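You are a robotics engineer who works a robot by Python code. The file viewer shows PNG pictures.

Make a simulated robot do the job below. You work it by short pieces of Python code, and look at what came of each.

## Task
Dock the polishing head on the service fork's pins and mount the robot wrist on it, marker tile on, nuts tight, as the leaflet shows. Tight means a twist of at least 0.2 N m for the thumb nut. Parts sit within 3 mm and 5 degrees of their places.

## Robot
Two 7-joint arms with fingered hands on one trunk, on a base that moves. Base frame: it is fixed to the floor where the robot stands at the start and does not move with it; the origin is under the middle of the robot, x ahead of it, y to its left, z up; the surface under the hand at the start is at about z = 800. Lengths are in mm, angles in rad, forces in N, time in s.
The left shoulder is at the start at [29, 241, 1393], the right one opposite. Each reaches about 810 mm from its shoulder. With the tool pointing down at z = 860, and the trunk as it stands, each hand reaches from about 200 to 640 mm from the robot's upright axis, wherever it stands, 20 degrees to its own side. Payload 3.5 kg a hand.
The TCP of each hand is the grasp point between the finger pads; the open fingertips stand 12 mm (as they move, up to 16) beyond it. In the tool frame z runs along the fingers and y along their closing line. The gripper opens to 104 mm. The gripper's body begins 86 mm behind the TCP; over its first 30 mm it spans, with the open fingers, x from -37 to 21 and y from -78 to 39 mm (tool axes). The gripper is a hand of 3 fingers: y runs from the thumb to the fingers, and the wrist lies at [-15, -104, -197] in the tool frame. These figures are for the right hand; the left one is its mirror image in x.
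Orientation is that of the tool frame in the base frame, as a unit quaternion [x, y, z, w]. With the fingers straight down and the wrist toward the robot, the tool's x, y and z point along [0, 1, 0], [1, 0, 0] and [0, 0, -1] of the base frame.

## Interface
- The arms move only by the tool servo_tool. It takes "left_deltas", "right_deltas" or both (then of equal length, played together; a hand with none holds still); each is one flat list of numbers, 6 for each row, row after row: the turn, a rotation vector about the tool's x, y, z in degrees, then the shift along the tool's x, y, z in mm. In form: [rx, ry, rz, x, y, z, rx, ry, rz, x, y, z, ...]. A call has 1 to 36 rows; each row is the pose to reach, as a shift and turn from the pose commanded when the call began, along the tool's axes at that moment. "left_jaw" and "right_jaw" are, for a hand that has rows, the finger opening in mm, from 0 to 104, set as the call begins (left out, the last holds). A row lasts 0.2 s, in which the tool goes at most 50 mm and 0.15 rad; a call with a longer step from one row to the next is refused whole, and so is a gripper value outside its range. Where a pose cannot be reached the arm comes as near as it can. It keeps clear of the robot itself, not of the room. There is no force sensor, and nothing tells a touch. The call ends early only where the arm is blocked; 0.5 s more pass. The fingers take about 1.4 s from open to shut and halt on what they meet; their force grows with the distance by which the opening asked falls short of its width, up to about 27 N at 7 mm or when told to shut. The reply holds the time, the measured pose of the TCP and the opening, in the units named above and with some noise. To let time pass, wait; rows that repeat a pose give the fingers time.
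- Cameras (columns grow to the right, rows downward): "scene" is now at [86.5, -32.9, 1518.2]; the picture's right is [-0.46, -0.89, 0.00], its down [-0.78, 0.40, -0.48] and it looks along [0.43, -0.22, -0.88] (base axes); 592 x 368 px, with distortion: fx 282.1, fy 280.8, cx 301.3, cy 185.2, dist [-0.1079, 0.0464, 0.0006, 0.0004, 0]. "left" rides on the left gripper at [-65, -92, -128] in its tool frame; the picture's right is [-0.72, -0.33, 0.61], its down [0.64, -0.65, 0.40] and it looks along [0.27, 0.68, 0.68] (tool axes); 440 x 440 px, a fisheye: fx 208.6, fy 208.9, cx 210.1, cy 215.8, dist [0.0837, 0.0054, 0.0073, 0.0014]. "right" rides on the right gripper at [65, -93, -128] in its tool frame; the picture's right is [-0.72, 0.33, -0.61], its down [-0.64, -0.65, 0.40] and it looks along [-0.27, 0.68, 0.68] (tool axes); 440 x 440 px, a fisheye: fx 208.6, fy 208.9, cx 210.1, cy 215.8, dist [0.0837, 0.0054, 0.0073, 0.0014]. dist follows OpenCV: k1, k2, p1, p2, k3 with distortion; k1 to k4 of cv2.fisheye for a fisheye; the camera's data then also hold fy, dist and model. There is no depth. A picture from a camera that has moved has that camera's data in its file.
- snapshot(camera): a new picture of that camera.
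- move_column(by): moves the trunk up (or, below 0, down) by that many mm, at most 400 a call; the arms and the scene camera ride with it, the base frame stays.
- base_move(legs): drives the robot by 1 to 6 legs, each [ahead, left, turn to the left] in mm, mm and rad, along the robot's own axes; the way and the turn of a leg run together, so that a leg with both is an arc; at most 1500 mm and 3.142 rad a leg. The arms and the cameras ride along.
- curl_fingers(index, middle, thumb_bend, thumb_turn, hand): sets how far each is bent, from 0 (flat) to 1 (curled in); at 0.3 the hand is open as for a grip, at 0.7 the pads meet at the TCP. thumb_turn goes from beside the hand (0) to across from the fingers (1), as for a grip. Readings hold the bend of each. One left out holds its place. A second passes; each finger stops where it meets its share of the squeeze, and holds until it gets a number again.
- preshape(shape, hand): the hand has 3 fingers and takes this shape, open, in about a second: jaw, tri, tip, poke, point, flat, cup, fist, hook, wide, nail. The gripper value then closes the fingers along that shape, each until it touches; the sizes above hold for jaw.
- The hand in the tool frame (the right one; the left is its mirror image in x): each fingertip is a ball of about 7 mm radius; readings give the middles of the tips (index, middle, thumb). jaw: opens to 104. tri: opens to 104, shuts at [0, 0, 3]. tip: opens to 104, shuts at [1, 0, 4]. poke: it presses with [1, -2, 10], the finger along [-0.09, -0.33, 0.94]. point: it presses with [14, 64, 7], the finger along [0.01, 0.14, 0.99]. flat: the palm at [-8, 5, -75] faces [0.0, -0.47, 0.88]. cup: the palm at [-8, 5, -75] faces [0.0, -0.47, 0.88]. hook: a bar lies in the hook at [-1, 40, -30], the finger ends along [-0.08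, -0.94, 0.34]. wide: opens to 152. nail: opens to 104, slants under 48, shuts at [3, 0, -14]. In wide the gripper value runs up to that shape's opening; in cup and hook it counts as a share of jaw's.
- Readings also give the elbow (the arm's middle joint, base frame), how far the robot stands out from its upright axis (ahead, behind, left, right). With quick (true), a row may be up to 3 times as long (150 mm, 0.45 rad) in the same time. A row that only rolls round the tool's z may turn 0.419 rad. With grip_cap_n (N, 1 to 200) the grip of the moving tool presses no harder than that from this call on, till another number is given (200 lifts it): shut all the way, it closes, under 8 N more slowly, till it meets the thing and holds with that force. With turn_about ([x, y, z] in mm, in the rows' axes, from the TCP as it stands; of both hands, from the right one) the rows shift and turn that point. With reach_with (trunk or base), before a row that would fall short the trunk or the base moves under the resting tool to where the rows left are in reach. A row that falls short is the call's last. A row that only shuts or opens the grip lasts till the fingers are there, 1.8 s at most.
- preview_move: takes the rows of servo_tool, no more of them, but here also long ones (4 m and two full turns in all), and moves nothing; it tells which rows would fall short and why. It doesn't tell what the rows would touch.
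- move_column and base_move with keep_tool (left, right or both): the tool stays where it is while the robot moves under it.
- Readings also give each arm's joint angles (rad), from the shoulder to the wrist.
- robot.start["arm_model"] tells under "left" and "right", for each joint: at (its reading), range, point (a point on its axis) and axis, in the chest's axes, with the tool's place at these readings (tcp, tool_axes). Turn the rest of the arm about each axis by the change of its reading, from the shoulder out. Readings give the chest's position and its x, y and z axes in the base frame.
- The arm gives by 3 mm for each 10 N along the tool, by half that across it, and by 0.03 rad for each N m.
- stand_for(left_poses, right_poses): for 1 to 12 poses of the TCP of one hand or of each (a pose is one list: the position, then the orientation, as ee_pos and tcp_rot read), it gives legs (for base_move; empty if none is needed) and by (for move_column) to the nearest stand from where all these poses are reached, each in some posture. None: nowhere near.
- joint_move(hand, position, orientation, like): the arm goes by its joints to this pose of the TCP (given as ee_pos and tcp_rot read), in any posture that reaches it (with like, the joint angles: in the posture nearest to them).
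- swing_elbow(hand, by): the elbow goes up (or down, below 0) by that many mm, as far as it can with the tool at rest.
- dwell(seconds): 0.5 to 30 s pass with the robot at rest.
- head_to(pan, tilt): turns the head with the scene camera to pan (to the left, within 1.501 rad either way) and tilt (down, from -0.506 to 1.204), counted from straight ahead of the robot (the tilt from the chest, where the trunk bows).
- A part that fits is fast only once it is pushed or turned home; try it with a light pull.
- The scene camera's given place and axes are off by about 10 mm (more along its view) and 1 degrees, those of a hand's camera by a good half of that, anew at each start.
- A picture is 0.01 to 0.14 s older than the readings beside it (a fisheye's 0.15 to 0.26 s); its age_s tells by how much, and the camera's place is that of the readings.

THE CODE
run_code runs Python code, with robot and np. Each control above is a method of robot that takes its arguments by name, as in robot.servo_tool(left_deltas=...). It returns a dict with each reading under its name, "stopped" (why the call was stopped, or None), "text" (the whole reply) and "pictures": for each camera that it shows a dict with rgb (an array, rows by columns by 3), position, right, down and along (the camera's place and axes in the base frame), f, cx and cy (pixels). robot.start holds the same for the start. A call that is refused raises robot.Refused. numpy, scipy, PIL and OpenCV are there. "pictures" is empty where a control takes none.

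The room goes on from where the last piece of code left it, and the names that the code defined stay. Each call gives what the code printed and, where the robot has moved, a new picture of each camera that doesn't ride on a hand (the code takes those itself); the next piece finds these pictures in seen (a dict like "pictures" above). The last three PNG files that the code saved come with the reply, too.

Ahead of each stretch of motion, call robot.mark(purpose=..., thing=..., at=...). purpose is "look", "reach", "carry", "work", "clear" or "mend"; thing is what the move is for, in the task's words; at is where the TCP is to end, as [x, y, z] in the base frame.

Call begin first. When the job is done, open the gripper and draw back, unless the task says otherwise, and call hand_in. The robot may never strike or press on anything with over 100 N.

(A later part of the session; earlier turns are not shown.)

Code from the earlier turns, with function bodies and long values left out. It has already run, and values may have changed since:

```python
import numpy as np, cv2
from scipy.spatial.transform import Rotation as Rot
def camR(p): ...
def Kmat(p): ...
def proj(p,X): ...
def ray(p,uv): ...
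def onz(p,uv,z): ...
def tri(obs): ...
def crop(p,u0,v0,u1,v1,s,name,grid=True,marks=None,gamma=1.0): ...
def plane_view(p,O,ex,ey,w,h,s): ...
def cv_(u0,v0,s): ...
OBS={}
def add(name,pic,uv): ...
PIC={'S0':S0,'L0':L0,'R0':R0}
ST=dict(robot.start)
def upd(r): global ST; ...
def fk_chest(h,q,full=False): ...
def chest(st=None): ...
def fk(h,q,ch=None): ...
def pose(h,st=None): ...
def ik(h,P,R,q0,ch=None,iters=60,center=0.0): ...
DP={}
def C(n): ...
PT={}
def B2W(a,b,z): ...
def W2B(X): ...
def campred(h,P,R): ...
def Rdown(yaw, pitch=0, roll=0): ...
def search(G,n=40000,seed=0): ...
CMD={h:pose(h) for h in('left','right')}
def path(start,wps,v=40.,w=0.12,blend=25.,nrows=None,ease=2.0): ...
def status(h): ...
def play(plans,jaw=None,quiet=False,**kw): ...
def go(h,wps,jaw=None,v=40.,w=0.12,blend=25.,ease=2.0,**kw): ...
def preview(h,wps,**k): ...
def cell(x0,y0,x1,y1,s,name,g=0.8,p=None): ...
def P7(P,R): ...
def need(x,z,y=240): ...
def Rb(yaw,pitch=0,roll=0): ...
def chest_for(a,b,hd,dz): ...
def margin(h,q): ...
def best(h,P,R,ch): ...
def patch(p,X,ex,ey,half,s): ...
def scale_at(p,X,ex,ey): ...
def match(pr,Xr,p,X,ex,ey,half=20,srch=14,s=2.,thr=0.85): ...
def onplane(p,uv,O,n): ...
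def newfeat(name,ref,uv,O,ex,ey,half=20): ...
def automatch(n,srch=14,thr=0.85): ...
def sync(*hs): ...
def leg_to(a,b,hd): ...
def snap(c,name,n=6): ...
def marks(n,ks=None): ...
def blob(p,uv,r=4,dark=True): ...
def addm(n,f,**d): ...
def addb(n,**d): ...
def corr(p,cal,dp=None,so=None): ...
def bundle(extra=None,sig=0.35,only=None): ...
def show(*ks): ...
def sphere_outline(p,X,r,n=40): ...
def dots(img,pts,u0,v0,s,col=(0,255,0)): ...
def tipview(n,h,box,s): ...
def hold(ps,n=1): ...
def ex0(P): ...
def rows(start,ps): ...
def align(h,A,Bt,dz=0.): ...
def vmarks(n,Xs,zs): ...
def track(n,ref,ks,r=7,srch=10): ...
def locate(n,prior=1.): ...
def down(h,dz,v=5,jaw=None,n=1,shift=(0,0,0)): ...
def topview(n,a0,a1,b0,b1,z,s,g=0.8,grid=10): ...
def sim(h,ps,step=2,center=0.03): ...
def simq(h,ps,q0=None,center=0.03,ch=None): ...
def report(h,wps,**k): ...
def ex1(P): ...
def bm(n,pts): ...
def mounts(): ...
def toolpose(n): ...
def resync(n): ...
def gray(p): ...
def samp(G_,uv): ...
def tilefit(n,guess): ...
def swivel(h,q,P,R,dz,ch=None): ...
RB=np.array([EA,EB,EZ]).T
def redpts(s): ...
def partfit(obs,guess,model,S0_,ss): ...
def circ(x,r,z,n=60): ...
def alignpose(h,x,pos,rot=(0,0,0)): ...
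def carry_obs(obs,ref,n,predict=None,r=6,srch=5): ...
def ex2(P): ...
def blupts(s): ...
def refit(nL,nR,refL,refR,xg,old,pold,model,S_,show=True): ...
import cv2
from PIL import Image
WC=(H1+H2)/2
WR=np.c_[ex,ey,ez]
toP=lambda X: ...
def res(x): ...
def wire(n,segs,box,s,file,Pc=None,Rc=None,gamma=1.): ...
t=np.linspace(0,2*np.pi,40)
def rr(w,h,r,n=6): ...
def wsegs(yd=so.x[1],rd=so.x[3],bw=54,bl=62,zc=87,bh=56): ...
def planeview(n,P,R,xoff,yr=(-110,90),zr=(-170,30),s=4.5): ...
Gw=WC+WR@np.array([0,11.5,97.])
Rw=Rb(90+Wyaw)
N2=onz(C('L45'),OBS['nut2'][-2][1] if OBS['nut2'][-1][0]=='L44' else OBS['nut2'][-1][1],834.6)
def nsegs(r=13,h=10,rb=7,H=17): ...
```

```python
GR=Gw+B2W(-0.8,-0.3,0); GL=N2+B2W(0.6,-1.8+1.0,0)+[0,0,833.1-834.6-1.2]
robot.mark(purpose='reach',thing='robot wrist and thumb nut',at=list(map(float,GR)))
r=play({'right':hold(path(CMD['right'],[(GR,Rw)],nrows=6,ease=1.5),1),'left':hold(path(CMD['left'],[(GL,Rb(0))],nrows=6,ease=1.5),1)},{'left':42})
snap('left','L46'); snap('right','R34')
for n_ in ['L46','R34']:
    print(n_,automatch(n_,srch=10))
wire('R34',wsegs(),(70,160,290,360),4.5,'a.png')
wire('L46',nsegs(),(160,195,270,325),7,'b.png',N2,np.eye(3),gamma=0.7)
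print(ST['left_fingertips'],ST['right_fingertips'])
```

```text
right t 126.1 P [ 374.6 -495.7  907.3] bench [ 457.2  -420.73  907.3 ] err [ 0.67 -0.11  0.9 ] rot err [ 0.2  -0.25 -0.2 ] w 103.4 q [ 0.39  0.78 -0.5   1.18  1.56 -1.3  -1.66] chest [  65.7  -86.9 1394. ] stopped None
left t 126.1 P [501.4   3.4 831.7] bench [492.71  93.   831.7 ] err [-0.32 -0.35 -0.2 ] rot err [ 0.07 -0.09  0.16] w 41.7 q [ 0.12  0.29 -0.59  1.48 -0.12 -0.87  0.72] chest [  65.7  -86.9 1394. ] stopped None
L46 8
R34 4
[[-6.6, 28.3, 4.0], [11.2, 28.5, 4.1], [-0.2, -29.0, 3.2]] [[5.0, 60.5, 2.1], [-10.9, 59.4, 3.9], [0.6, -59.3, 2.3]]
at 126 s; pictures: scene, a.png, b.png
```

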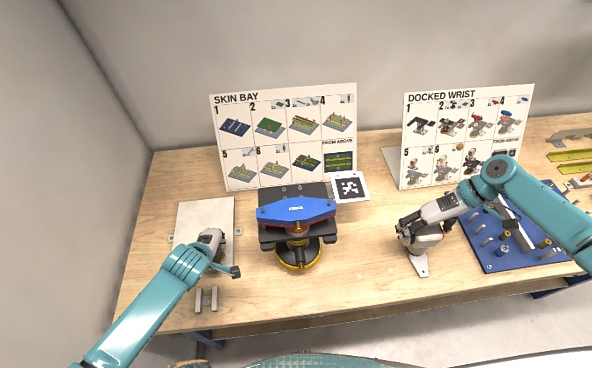

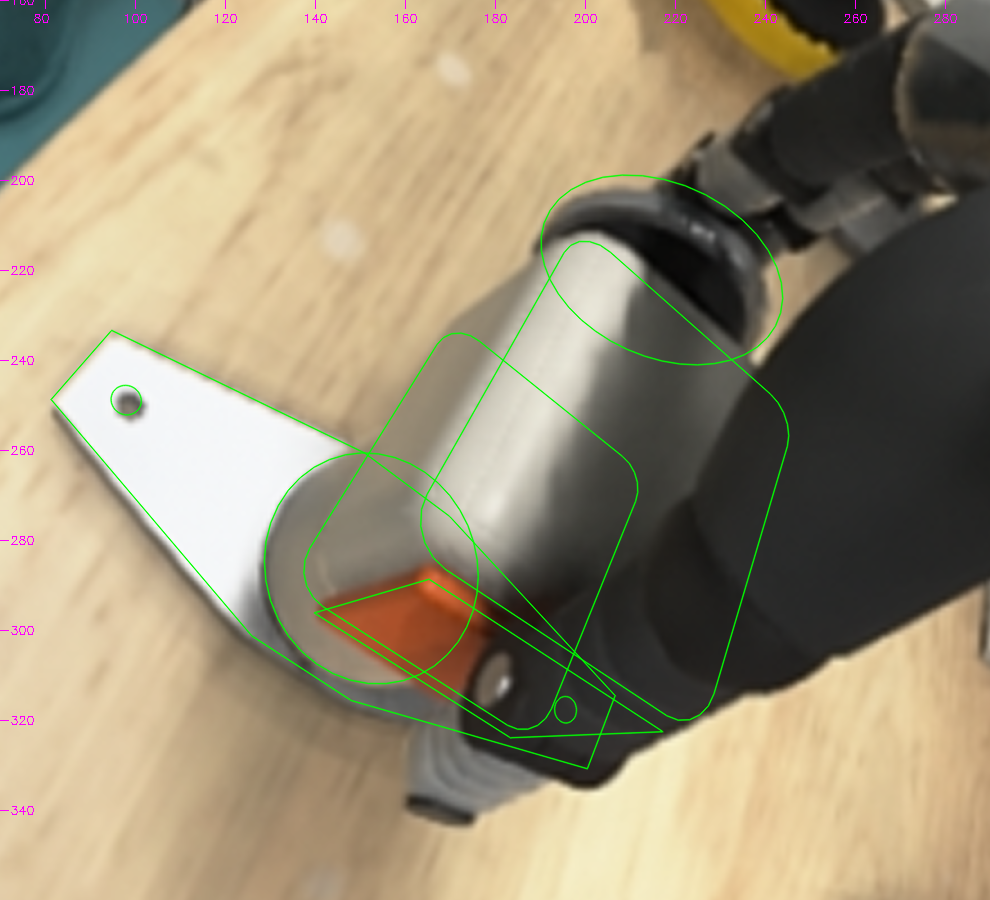

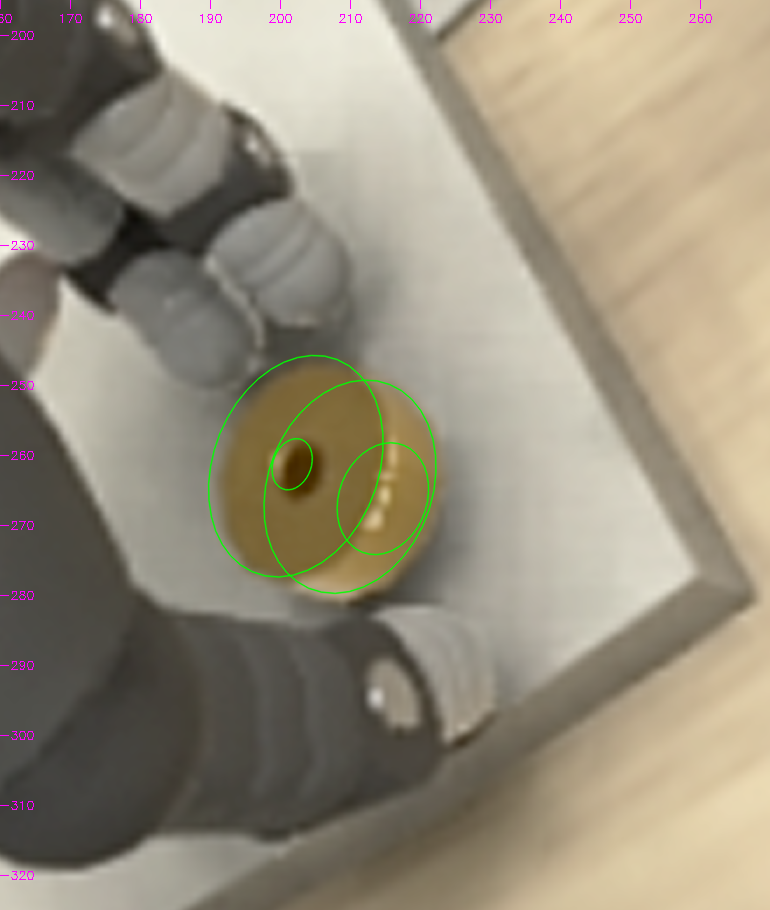

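```python
r=play({'right':[CMD['right']]},{'right':0},grip_cap_n=200)
r=play({'left':[(CMD['left'][0]+[0,0,0.5],CMD['left'][1])]},{'left':0},grip_cap_n=10)
snap('left','L47'); snap('right','R35'); snap('scene','S17')
for n_ in ['L47','R35','S17']:
    print(n_,automatch(n_,srch=10)); locate(n_,2)
wire('R35',wsegs(),(70,160,290,360),4.5,'a.png')
wire('L47',nsegs(),(160,195,270,325),7,'b.png',N2,np.eye(3),gamma=0.7)
print(ST['left_fingertips'],ST['right_fingertips'],ST['right_gripper_width'])
```

```text
right t 127.2 P [ 374.4 -496.   907.5] bench [ 457.05 -421.06  907.5 ] err [ 0.47 -0.41  1.1 ] rot err [ 0.09 -0.24 -0.2 ] w 88.9 q [ 0.39  0.78 -0.5   1.18  1.56 -1.3  -1.66] chest [  65.6  -86.9 1394. ] stopped None
left t 128.7 P [501.1   3.3 831.9] bench [492.43  92.84 831.9 ] err [-0.62 -0.45 -0.5 ] rot err [ 0.07 -0.09  0.16] w 23.3 q [ 0.12  0.29 -0.59  1.48 -0.12 -0.87  0.72] chest [  65.6  -87.  1394. ] stopped None
L47 8
L47 8 med 0.05 max 0.13 [-0.01 -0.13 -0.07] [-0.65 -0.48  1.11]
R35 4
R35 4 med 0.04 max 0.05 [0.01 0.02 0.02] [-0.36  0.21  0.15]
S17 39
S17 39 med 0.05 max 0.15 [-0.02 -0.01 -0.02] [-0.06  0.08 -0.1 ]
[[-5.8, 15.5, 4.4], [10.7, 16.7, 3.3], [0.5, -22.8, 3.4]] [[5.8, 55.4, 3.9], [-10.8, 50.8, 5.0], [-0.2, -50.7, 2.5]] 90.0
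at 129 s; pictures: scene, a.png, b.png
```

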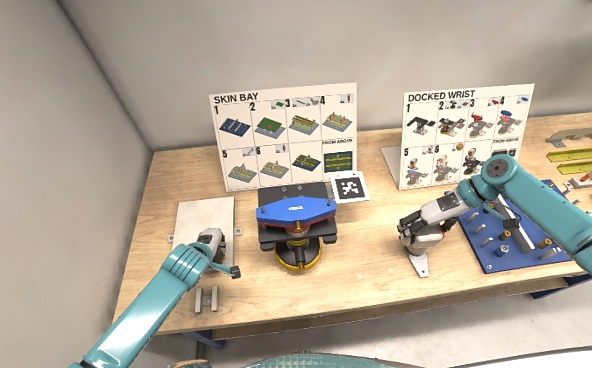

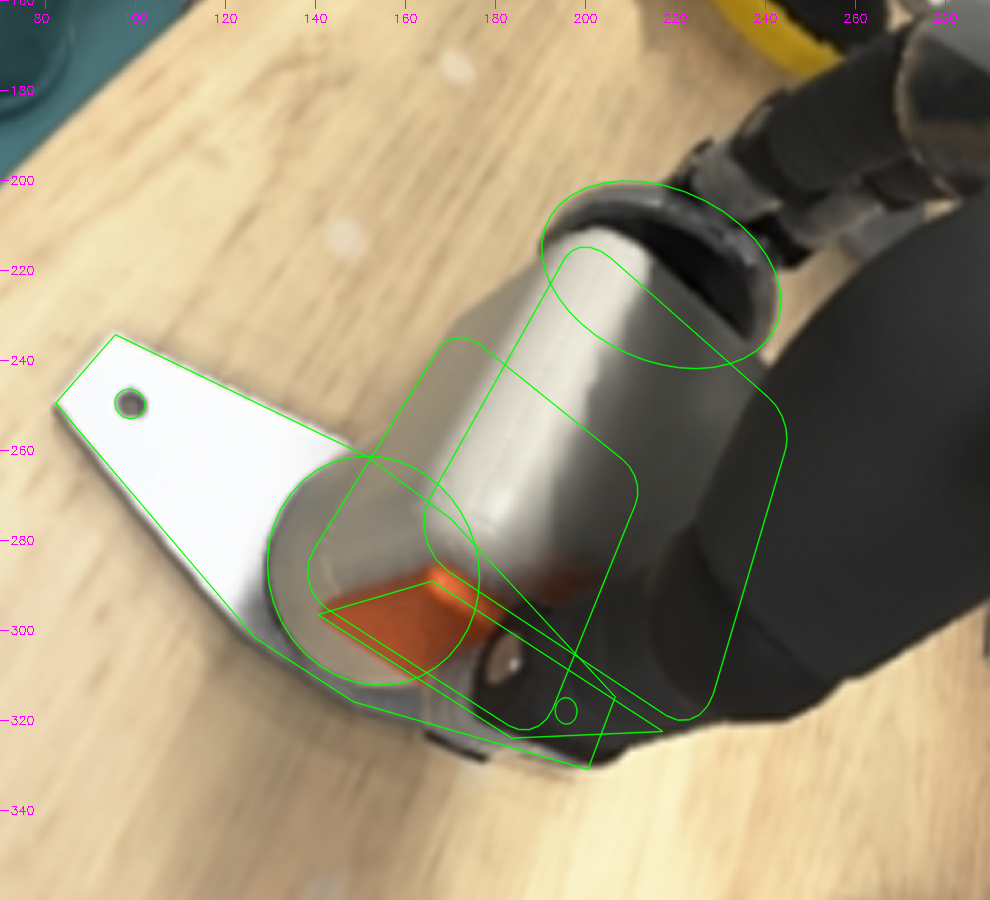

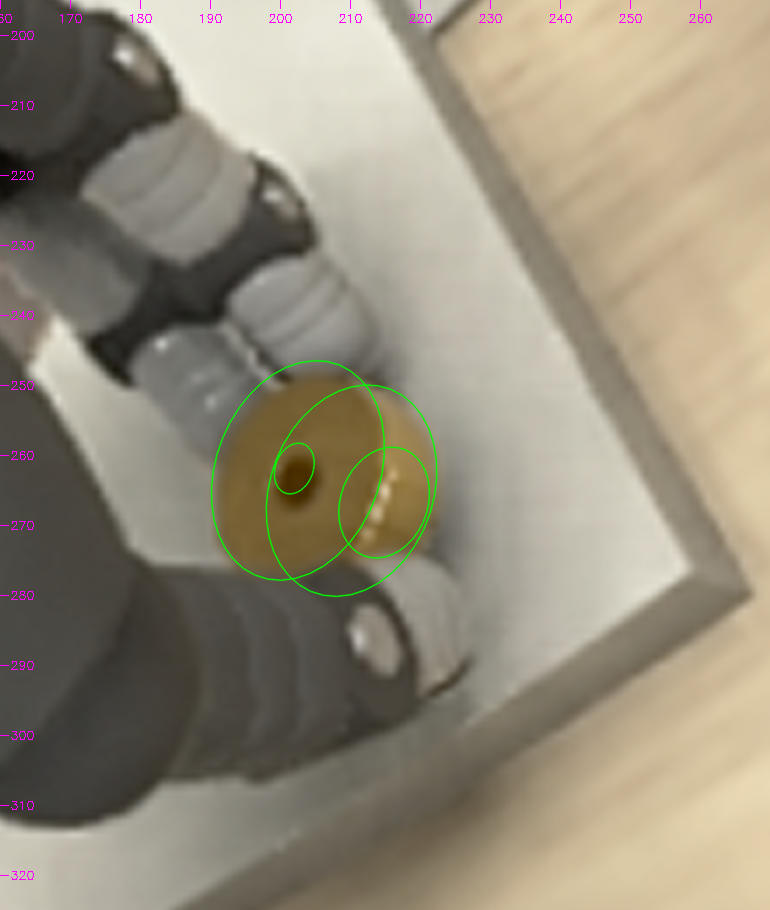

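```python
Pt,Rt_=toolpose('R35'); inhand=(Rt_.T@(WC-Pt),Rt_.T@WR); print(inhand)
def tool_for(Pp,Rp,ih): 
    R=Rp@ih[1].T; return Pp-R@ih[0],R
WT=RB@Rot.from_euler('z',-90,degrees=True).as_matrix()
SCc=(PT['sLt']+PT['sRt'])/2
Pa,Ra=tool_for(np.r_[SCc[:2],1052+9.4+12],WT,inhand); print(W2B(Pa))
P0=CMD['right'][0]
wpsR=[(P0+[0,0,45],Rw),(B2W(466,-385,1110),Rb(62)),(B2W(484,-270,1186),Rb(28)),(Pa+B2W(0,-25,10),Rb(3)),(Pa,Ra)]
psR=report('right',wpsR,v=32,w=0.10,blend=35)
print(simq('right',psR,center=0)[::2,:8].round(2))
for LOc in [(400,60,1060,-15,15),(420,55,1065,-10,12),(430,50,1070,-15,15),(410,30,1075,-5,15),(440,60,1075,-20,25)]:
    LO=(B2W(*LOc[:3]),Rb(*LOc[3:])); c=campred('left',*LO)
    print(LOc,W2B(c['position']).round(),proj(c,PT['sLt']).round(),proj(c,PT['sRt']).round(),proj(c,SCc+[0,0,130]).round())
    report('left',[(CMD['left'][0]+[0,0,50],Rb(0)),LO],v=30,w=0.1)
```

```text
(array([ -0.67, -12.87,  99.  ]), array([[-1.  ,  0.  , -0.  ],
       [ 0.  ,  1.  ,  0.01],
       [ 0.  ,  0.01, -1.  ]]))
[ 499.19 -109.96 1172.49]
20 0 elbow b range -579.0 -356.0 zmin 1196.0 q4max 2.27 q6min -1.99 err 0.0 end [ 0.92  0.21 -0.97  2.05  0.35 -1.99  1.1 ] [ 345. -356. 1220.]
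20 0.03 elbow b range -584.0 -392.0 zmin 1197.0 q4max 2.27 q6min -1.85 err 0.0 end [ 1.21  0.35 -1.26  2.05  0.64 -1.84  1.41] [ 374. -392. 1292.]
[[ 0.38  0.8  -0.5   1.22  1.56 -1.31 -1.63  0.  ]
 [ 0.35  0.9  -0.45  1.43  1.59 -1.32 -1.43  0.01]
 [ 0.32  1.   -0.38  1.67  1.6  -1.27 -1.1   0.01]
 [ 0.33  1.08 -0.32  1.86  1.56 -1.23 -0.76  0.01]
 [ 0.39  1.09 -0.34  2.03  1.43 -1.22 -0.38  0.01]
 [ 0.51  1.01 -0.4   2.16  1.21 -1.3   0.01  0.02]
 [ 0.66  0.88 -0.5   2.24  1.01 -1.49  0.36  0.01]
 [ 0.79  0.67 -0.66  2.27  0.78 -1.7   0.67  0.02]
 [ 0.88  0.43 -0.83  2.19  0.54 -1.89  0.92  0.01]
 [ 0.92  0.24 -0.95  2.07  0.38 -1.99  1.08  0.  ]]
(400, 60, 1060, -15, 15) [ 264.   29. 1161.] [248. 158.] [310.  88.] [212.  33.]
11 0 elbow b range 241.0 315.0 zmin 1104.0 q4max 2.5 q6min -1.26 err 0.0 end [-0.12  0.57 -0.6   2.5  -0.12 -1.26  0.61] [  86.  315. 1129.]
11 0.03 elbow b range 242.0 321.0 zmin 1105.0 q4max 2.5 q6min -1.26 err 0.0 end [-0.1   0.59 -0.62  2.5  -0.12 -1.26  0.64] [  92.  321. 1133.]
(420, 55, 1065, -10, 12) [ 293.   11. 1172.] [261. 161.] [333.  83.] [227.  16.]
11 0 elbow b range 241.0 285.0 zmin 1104.0 q4max 2.45 q6min -1.42 err 0.0 end [-0.01  0.46 -0.61  2.45 -0.12 -1.42  0.61] [ 115.  284. 1115.]
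11 0.03 elbow b range 242.0 290.0 zmin 1104.0 q4max 2.45 q6min -1.43 err 0.0 end [ 0.01  0.47 -0.63  2.45 -0.12 -1.43  0.63] [ 119.  289. 1117.]
(430, 50, 1070, -15, 15) [ 294.   19. 1171.] [261. 174.] [327.  96.] [223.  34.]
11 0 elbow b range 241.0 299.0 zmin 1104.0 q4max 2.44 q6min -1.32 err 0.0 end [ 0.01  0.51 -0.6   2.44 -0.05 -1.32  0.58] [ 120.  299. 1121.]
11 0.03 elbow b range 242.0 304.0 zmin 1105.0 q4max 2.44 q6min -1.32 err 0.0 end [ 0.03  0.53 -0.63  2.44 -0.05 -1.32  0.61] [ 125.  304. 1125.]
(410, 30, 1075, -5, 15) [ 282.  -24. 1176.] [256. 181.] [336. 103.] [223.  41.]
11 0 elbow b range 241.0 261.0 zmin 1101.0 q4max 2.47 q6min -1.48 err 0.0 end [-0.04  0.32 -0.72  2.47 -0.37 -1.48  0.64] [ 103.  245. 1101.]
11 0.03 elbow b range 242.0 265.0 zmin 1101.0 q4max 2.47 q6min -1.48 err 0.0 end [-0.04  0.32 -0.72  2.47 -0.37 -1.48  0.64] [ 103.  245. 1101.]
(440, 60, 1075, -20, 25) [ 287.   46. 1153.] [275. 183.] [334. 111.] [237.  55.]
11 0 elbow b range 241.0 335.0 zmin 1104.0 q4max 2.43 q6min -1.05 err 0.0 end [-0.1   0.64 -0.55  2.43 -0.08 -0.97  0.61] [  94.  335. 1141.]
11 0.03 elbow b range 242.0 340.0 zmin 1105.0 q4max 2.43 q6min -1.05 err 0.0 end [-0.08  0.66 -0.57  2.43 -0.09 -0.97  0.65] [  99.  340. 1145.]
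at 129 s; pictures: none, as the robot has not moved
```

```python
c0,C0=chest()
for dz in [80,110,140]:
    ch=(c0+[0,0,dz],C0)
    st=(P0+[0,0,dz],Rw)
    ps=path(st,wpsR[1:]+[(Pa+[0,0,-31],Ra)],v=32,w=0.10,blend=35)
    o=simq('right',ps,center=0,ch=ch); print(dz,'R',o[-1,:8].round(2),o[:,5].min().round(2),o[-1,8:].round())
    st=(CMD['left'][0]+[0,0,dz],Rb(0))
    ps=path(st,[(B2W(410,30,1075),Rb(-5,15))],v=32,w=0.1)
    o=simq('left',ps,center=0,ch=ch); print(dz,'L',o[-1,:8].round(2),o[-1,8:].round()); q=o[-1,:7]
    for nm,tg in [('Lstud',(B2W(487,-43,1065),Rb(15))),('Lstud',(B2W(487,-43,1065),Rb(-40))),('nut1',(B2W(500,156,832),Rb(0))),('up',(B2W(420,50,1080),Rb(0))),('Rstud',(B2W(487,-179,1075),Rb(0)))]:
        ps=path(ps[-1],[tg],v=32,w=0.1); o=simq('left',ps,q0=q,center=0,ch=ch); q=o[-1,:7]; print('    ',nm,o[-1,:8].round(2),o[-1,8:].round())
```

```text
80 R [ 0.57  0.19 -0.92  1.94  0.03 -1.73  0.94  0.  ] -1.79 [ 271. -349. 1226.]
80 L [-0.18  0.33 -0.68  2.24 -0.46 -1.16  0.73  0.  ] [  62.  248. 1184.]
     Lstud [ 0.16 -0.16 -0.62  1.75 -0.54 -1.52  0.8   0.  ] [ 164.  102. 1184.]
     Lstud [ 0.31  0.19 -0.64  1.82  0.33 -1.27  0.02  0.  ] [ 206.  206. 1192.]
     nut1 [ 0.14  0.16 -0.29  1.03 -0.03 -0.48  0.36  0.  ] [ 162.  207. 1180.]
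     up [-0.14  0.04 -0.41  2.23 -0.27 -1.46  0.35  0.  ] [  77.  167. 1171.]
     Rstud [ 0.28 -0.4  -0.73  1.41 -0.56 -1.39  0.75  0.  ] [ 189.   31. 1217.]
110 R [ 0.47  0.16 -0.88  1.89 -0.06 -1.64  0.88  0.  ] -1.71 [ 246. -341. 1240.]
110 L [-0.21  0.33 -0.67  2.15 -0.49 -1.05  0.77  0.  ] [  54.  246. 1215.]
     Lstud [ 0.14 -0.16 -0.61  1.67 -0.55 -1.42  0.83  0.  ] [ 156.  102. 1213.]
     Lstud [ 0.3   0.21 -0.68  1.74  0.33 -1.17  0.02  0.  ] [ 202.  211. 1222.]
     nut1 [ 0.23  0.12 -0.29  0.78 -0.07 -0.32  0.38  0.  ] [ 187.  195. 1215.]
     up [-0.18  0.03 -0.4   2.15 -0.28 -1.34  0.36  0.  ] [  65.  166. 1203.]
     Rstud [ 0.26 -0.4  -0.71  1.33 -0.59 -1.3   0.78  0.  ] [ 184.   31. 1245.]
140 R [ 0.38  0.12 -0.82  1.83 -0.14 -1.53  0.83  0.  ] -1.61 [ 223. -331. 1257.]
140 L [-0.23  0.31 -0.66  2.04 -0.53 -0.95  0.81  0.  ] [  48.  242. 1245.]
     Lstud [ 0.12 -0.16 -0.59  1.58 -0.57 -1.32  0.87  0.  ] [ 151.  102. 1242.]
     Lstud [ 0.3   0.22 -0.72  1.65  0.32 -1.06  0.03  0.  ] [ 201.  214. 1251.]
     nut1 [ 0.46  0.01  0.02  0.2  -0.58  0.02  0.56  1.38] [ 253.  169. 1272.]
     up [-0.05  0.31 -0.62  2.05 -0.21 -1.31  0.72  0.  ] [ 101.  241. 1240.]
     Rstud [ 0.33 -0.33 -0.82  1.23 -0.5  -1.26  0.93  0.  ] [ 202.   50. 1273.]
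at 129 s; pictures: none, as the robot has not moved
```

```python
robot.mark(purpose='carry',thing='robot wrist',at=list(map(float,Pa+[0,0,-31])))
r=upd(robot.move_column(by=80)); print(r['stopped']); 
for h in ('left','right'):
    CMD[h]=(CMD[h][0]+[0,0,80],CMD[h][1]); status(h)
snap('left','L48'); snap('right','R36'); snap('scene','S18')
for n_ in ['L48','R36','S18']:
    print(n_,automatch(n_,srch=10)); locate(n_,2)
Pt,Rt_=toolpose('R36')
wire('R36',wsegs(),(70,160,290,360),4.5,'a.png',Pt+Rt_@inhand[0],Rt_@inhand[1])
a=crop(PIC['L47'],170,215,250,315,6,None); b=crop(PIC['L48'],170,215,250,315,6,None); Image.fromarray(np.hstack([a,b])).save('b.png')
print(ST['left_fingertips'],ST['right_fingertips'],ST['right_gripper_width'])
```

```text
None
left t 130.2 P [503.    2.7 912.2] bench [494.41  92.59 912.2 ] err [ 1.28 -1.05 -0.2 ] rot err [ 0.07 -0.09  0.16] w 18.2 q [ 0.04  0.12 -0.35  1.45 -0.15 -0.84  0.46] chest [  59.8  -86.  1474.2] stopped None
right t 130.2 P [ 374.6 -497.7  985.9] bench [ 457.55 -422.7   985.9 ] err [ 0.67 -2.11 -0.5 ] rot err [ 0.22 -0.14 -0.33] w 89.8 q [ 0.35  0.69 -0.35  1.14  1.43 -1.4  -1.68] chest [  59.8  -86.  1474.2] stopped None
L48 12
L48 12 med 0.10 max 0.16 [-0.01  0.03 -0.05] [-1.06  0.79 -0.42]
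R36 3
R36 3 med 0.09 max 0.14 [ 0.03  0.02 -0.08] [-0.6  -0.52  1.14]
S18 37
S18 37 med 0.04 max 0.13 [-0.02 -0.01 -0.  ] [-0.08  0.2  -0.1 ]
[[-5.4, 14.3, 4.4], [12.1, 15.2, 4.0], [0.3, -20.7, 3.1]] [[7.3, 54.5, 4.2], [-10.8, 50.8, 5.0], [-0.2, -50.7, 2.5]] 89.8
at 130 s; pictures: scene, a.png, b.png
```

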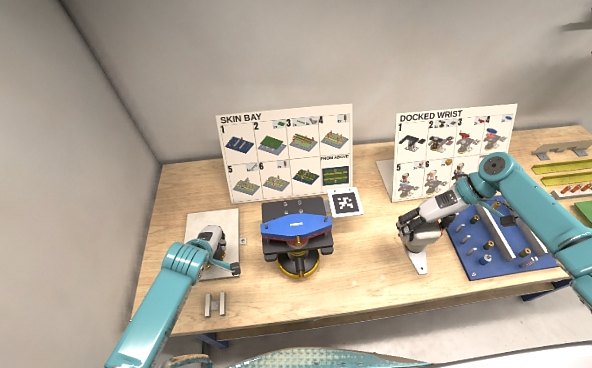

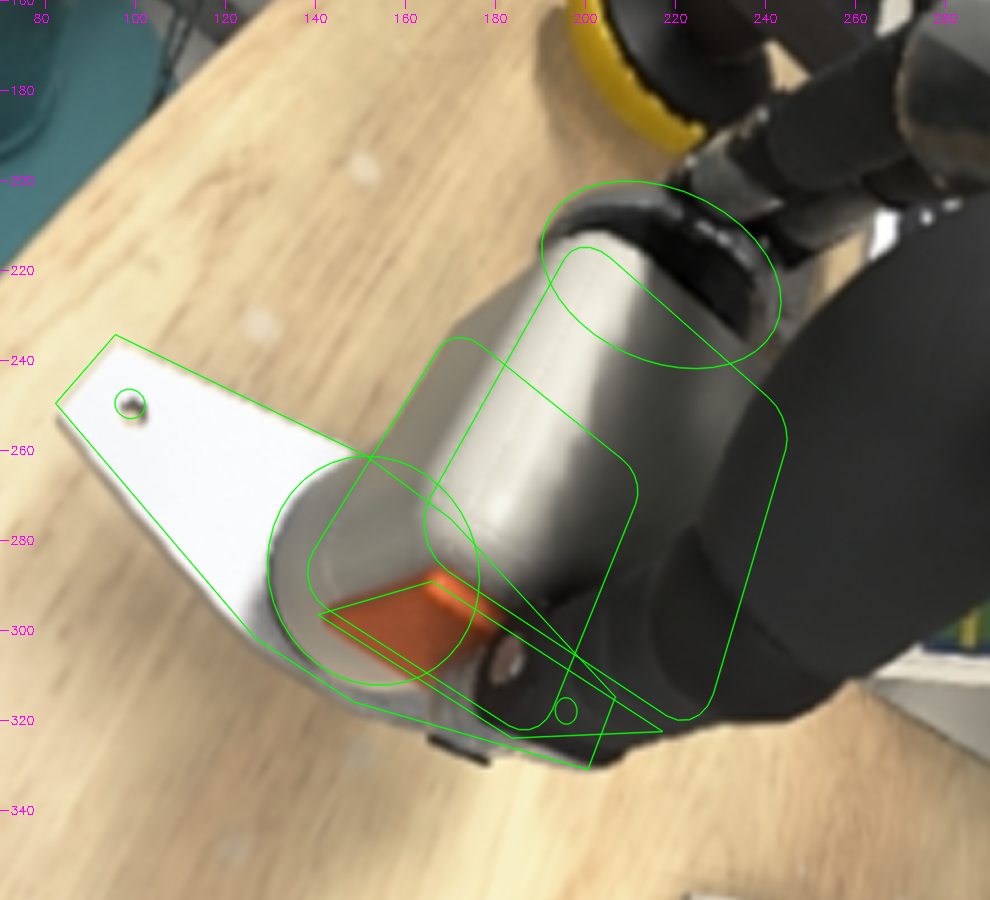

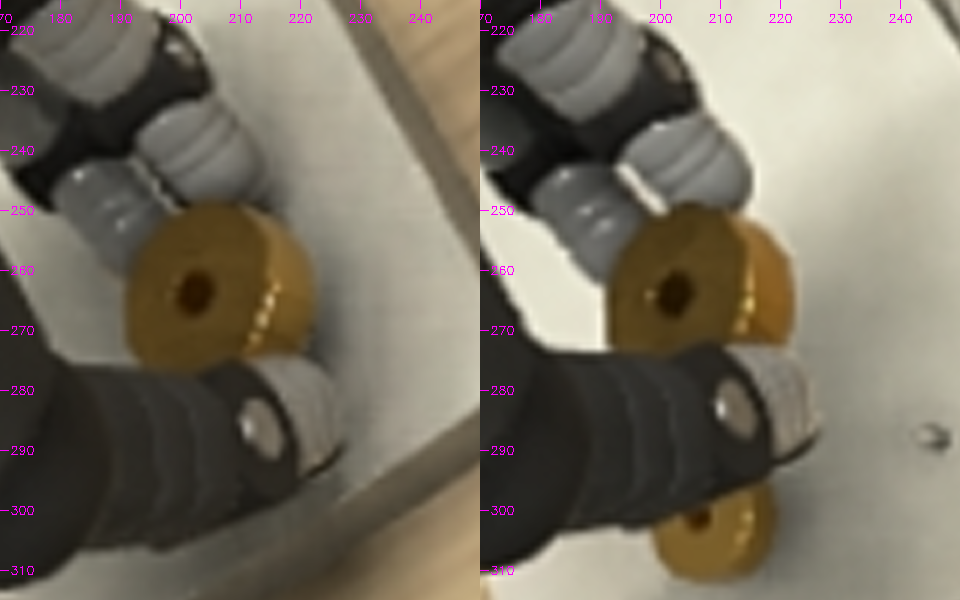

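```python
wpsR=[(B2W(462,-400,1090),Rb(70)),(B2W(482,-280,1186),Rb(30)),(Pa+B2W(0,-25,10),Rb(3)),(Pa,Ra)]
psR=report('right',wpsR,v=32,w=0.10,blend=35)
LO=(B2W(412,32,1075),Rb(-5,15))
psL=path(CMD['left'],[(B2W(470,85,990),Rb(-1,5)),LO],v=32,w=0.1,nrows=len(psR)-3)
psL=hold(psL,3)
# lowest flange point and its place along the way
for P,R in psR:
    Pp=P+R@inhand[0]; Rp=R@inhand[1]; e=[W2B(Pp+Rp@[s*81,0,-9.4]).round() for s in(-1,1)]; print(e[0],e[1])
print(robot.preview_move(right_deltas=rows(CMD['right'],psR),left_deltas=rows(CMD['left'],psL))['text'])
```

```text
18 0 elbow b range -535.0 -322.0 zmin 1221.0 q4max 2.19 q6min -1.81 err 0.0 end [ 0.53  0.09 -0.79  1.97 -0.04 -1.81  0.79] [ 261. -322. 1221.]
18 0.03 elbow b range -546.0 -358.0 zmin 1249.0 q4max 2.19 q6min -1.8 err 0.0 end [ 0.69  0.22 -0.97  1.97  0.15 -1.8   1.01] [ 294. -358. 1251.]
[ 376. -427.  886.] [ 538. -437.  886.]
[ 377. -416.  910.] [ 537. -438.  910.]
[ 379. -403.  941.] [ 536. -439.  940.]
[ 381. -388.  970.] [ 535. -438.  969.]
[ 385. -367.  990.] [ 533. -433.  990.]
[ 390. -343. 1005.] [ 532. -423. 1004.]
[ 396. -319. 1018.] [ 529. -412. 1018.]
[ 403. -295. 1032.] [ 526. -400. 1032.]
[ 411. -271. 1046.] [ 522. -388. 1045.]
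[ 419. -248. 1059.] [ 518. -376. 1059.]
[ 427. -223. 1071.] [ 514. -361. 1071.]
[ 437. -194. 1077.] [ 509. -339. 1076.]
[ 447. -160. 1077.] [ 505. -311. 1076.]
[ 458. -126. 1076.] [ 500. -282. 1075.]
[ 469.  -92. 1075.] [ 496. -252. 1075.]
[ 479.  -60. 1072.] [ 491. -221. 1072.]
[ 485.  -37. 1066.] [ 488. -199. 1066.]
[ 487.  -30. 1064.] [ 487. -192. 1064.]
every row is in reach
left fingertips at the last pose, as now bent (base frame): [[424.0, -53.0, 1075.0], [429.0, -36.0, 1076.0], [393.0, -38.0, 1068.0]]
right fingertips at the last pose, as now bent (base frame): [[527.0, -201.0, 1169.0], [520.0, -218.0, 1169.0], [423.0, -189.0, 1169.0]]
at 130 s; pictures: scene
```

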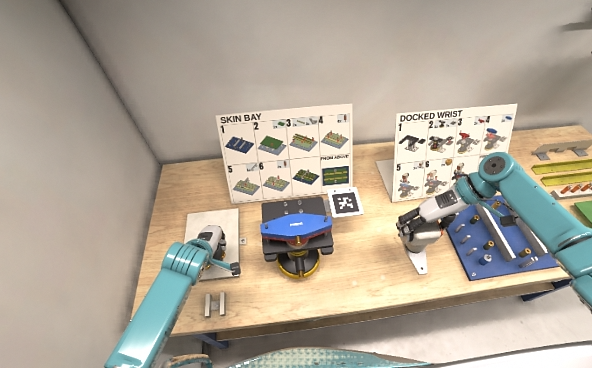

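```python
r=play({'right':hold(psR,2),'left':hold(psL,2)})
snap('left','L49'); snap('right','R37'); snap('scene','S19')
for n_ in ['L49','R37','S19']:
    print(n_,automatch(n_,srch=10)); locate(n_,2)
print(ST['left_fingertips'],ST['right_fingertips'],ST['right_gripper_width'])
crop(PIC['S19'],200,120,400,300,5,'a.png'); crop(PIC['L49'],0,0,440,440,2,'b.png'); crop(PIC['R37'],0,0,440,440,2,'c.png')
```

```text
right t 134.4 P [ 472.4 -197.2 1171.5] bench [ 500.05 -109.56 1171.5 ] err [ 0.92  0.25 -0.99] rot err [ 0.03 -0.08  0.13] w 89.3 q [ 0.57  0.14 -0.85  1.97  0.02 -1.8   0.86] chest [  59.6  -85.5 1474.2] stopped None
left t 134.4 P [ 411.8  -42.8 1075.9] bench [ 412.82   31.52 1075.9 ] err [ 0.72 -0.62  0.9 ] rot err [-0.21 -0.14 -0.06] w 18.2 q [-0.26  0.23 -0.58  2.23 -0.43 -1.09  0.58] chest [  59.6  -85.5 1474.2] stopped None
L49 23
L49 23 med 0.08 max 0.42 [ 0.07  0.02 -0.04] [-0.08  1.32 -1.37]
R37 27
R37 27 med 0.07 max 0.26 [-0.09 -0.03 -0.22] [ 0.09 -1.83  0.04]
S19 31
S19 31 med 0.07 max 0.89 [-0.02 -0.02  0.  ] [-0.06 -0.14 -0.41]
[[-5.4, 14.3, 4.4], [12.1, 15.2, 4.0], [0.3, -20.7, 3.1]] [[4.8, 54.4, 4.5], [-11.3, 51.8, 4.3], [-0.2, -50.7, 2.5]] 89.3
at 134 s; pictures: scene, a.png, b.png, c.png
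```

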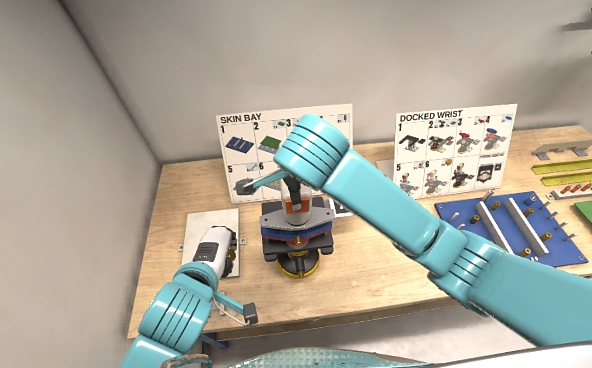

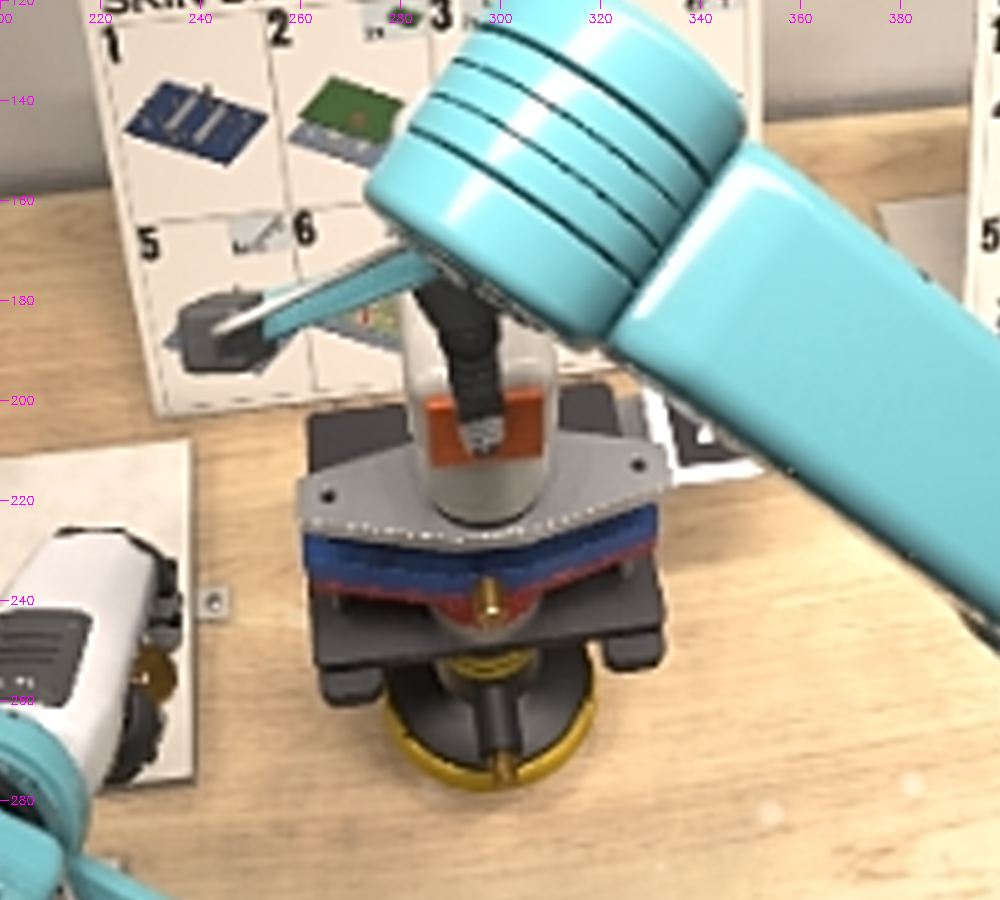

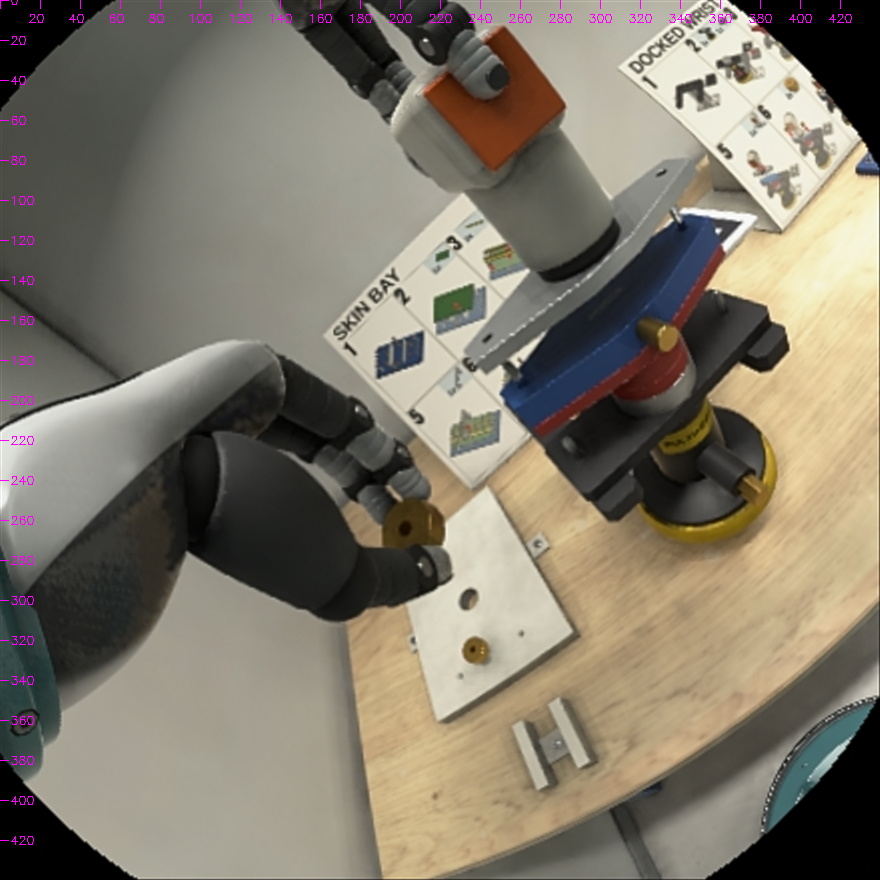

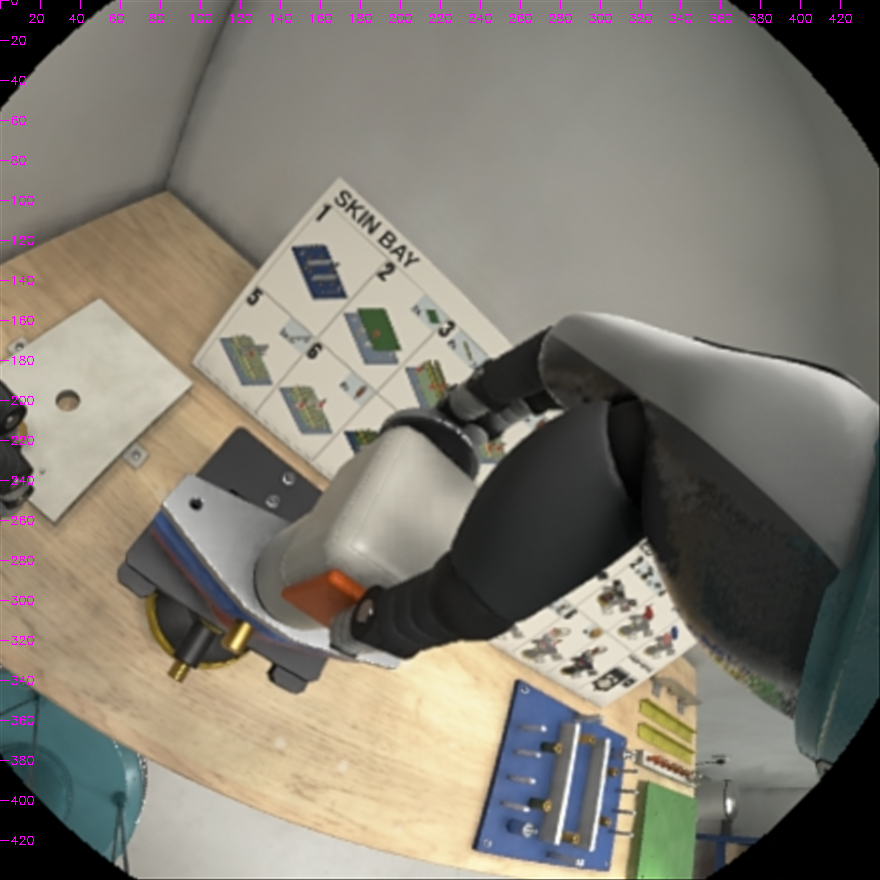

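```python
KS=['sLt','sRt','nut1','sc1','sc2','sc3','sc4','pinRt','pinLt','trayscrewR','spot1','spot2','rFRt']
crop(PIC['L49'],225,145,305,235,11,'a.png',marks=marks('L49',KS),gamma=0.8)
crop(PIC['L49'],300,65,380,165,10,'b.png',marks=marks('L49',KS),gamma=0.8)
crop(PIC['R37'],55,210,205,345,6.5,'c.png',marks=marks('R37',KS),gamma=0.8)
```

```text
at 134 s; pictures: a.png, b.png, c.png
```

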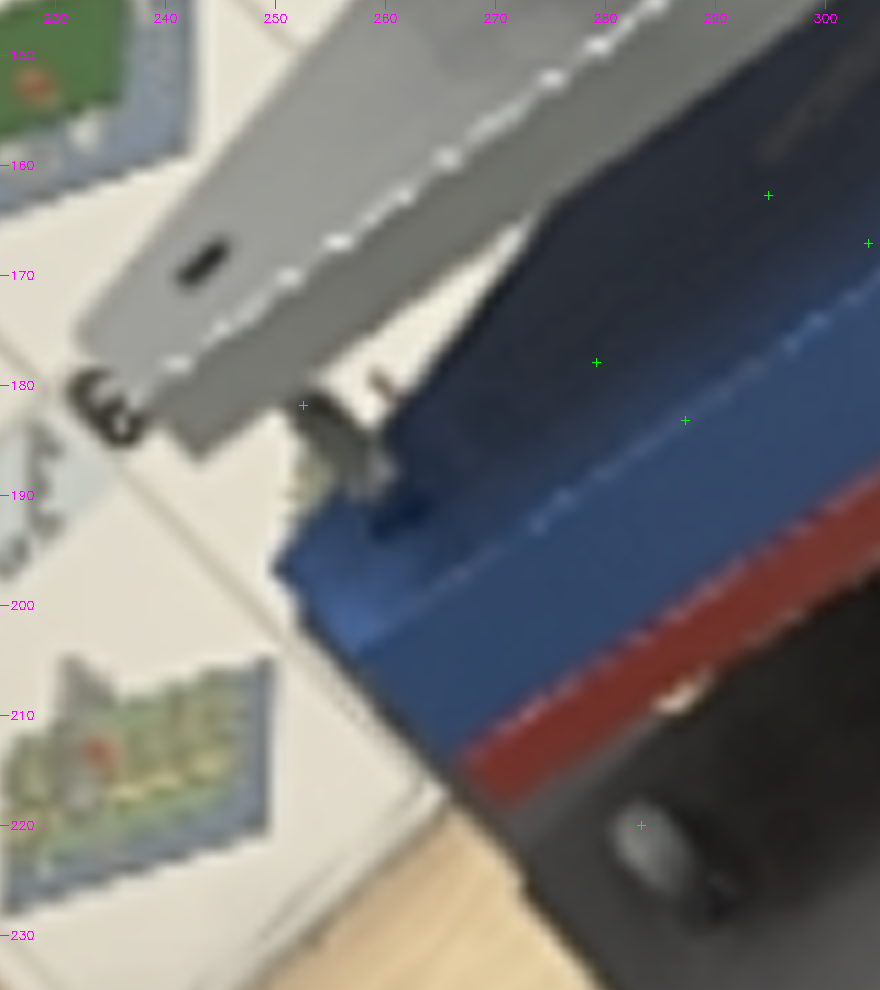

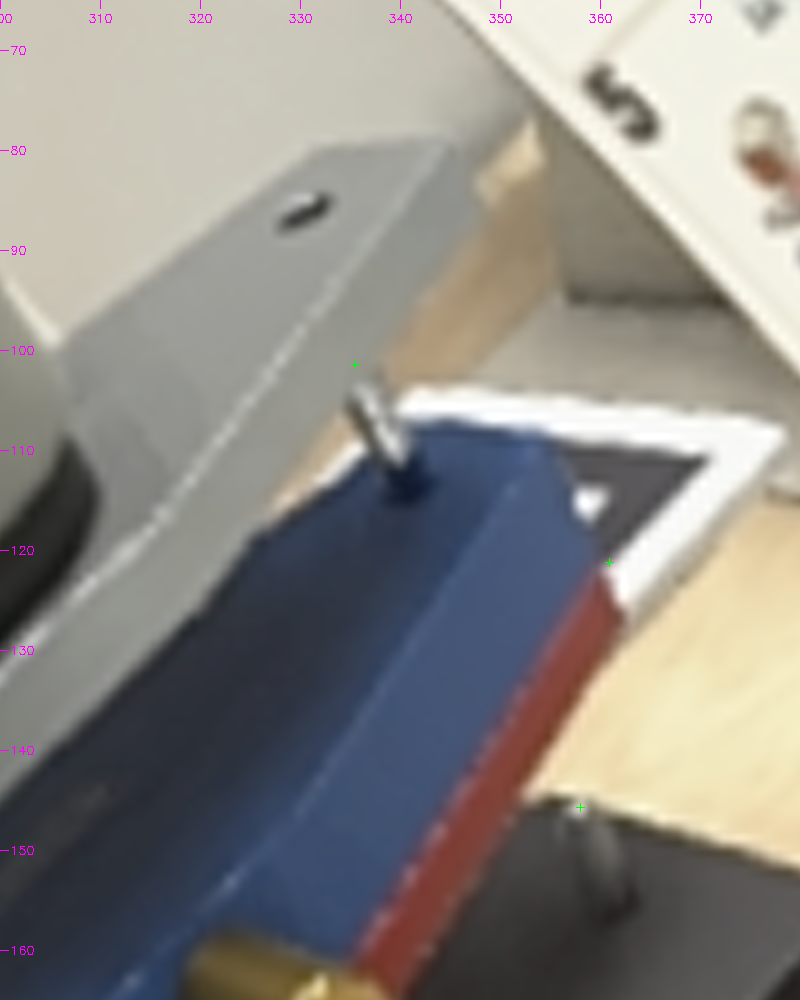

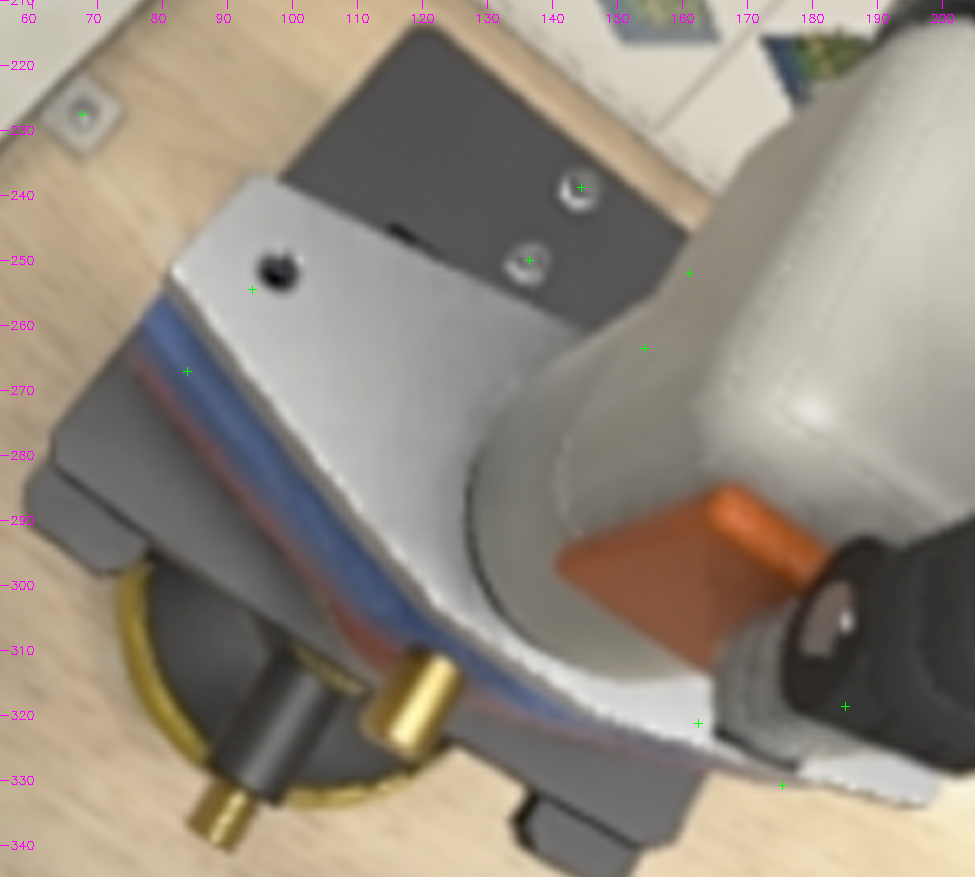

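```python
def tiles(items,half=12,s=14,file='a.png',cols=3,gamma=0.8,fn=None):
    ims=[]
    for n_,X in items:
        uv=proj(C(n_),X); u0,v0=np.round(uv-half).astype(int)
        im=fn(n_,(u0,v0,u0+2*half,v0+2*half),s,X) if fn else crop(PIC[n_],u0,v0,u0+2*half,v0+2*half,s,None,grid=False,marks=[uv],gamma=gamma)
        cv2.putText(im,'%s %d,%d'%(n_,u0,v0),(4,14),0,0.5,(255,0,255),1); ims.append(im)
    while len(ims)%cols: ims.append(0*ims[0])
    Image.fromarray(np.vstack([np.hstack(ims[i:i+cols]) for i in range(0,len(ims),cols)])).save(file)
def studfn(n_,box,s,X):
    S=[np.c_[3*np.cos(t),3*np.sin(t),0*t-0.7],np.c_[3.5*np.cos(t),3.5*np.sin(t),0*t-18.5]]
    return wire(n_,S,box,s,None,X+[0,0,0],np.eye(3),gamma=0.8)
tiles([('L44',PT['sLt']),('R32',PT['sLt']),('S18',PT['sLt']),('L43',PT['sRt']),('R32',PT['sRt']),('S18',PT['sRt']),('L49',PT['sLt']),('L49',PT['sRt']),('L42',PT['sRt'])],half=18,s=10,fn=studfn)
```

```text
at 134 s; pictures: a.png
```

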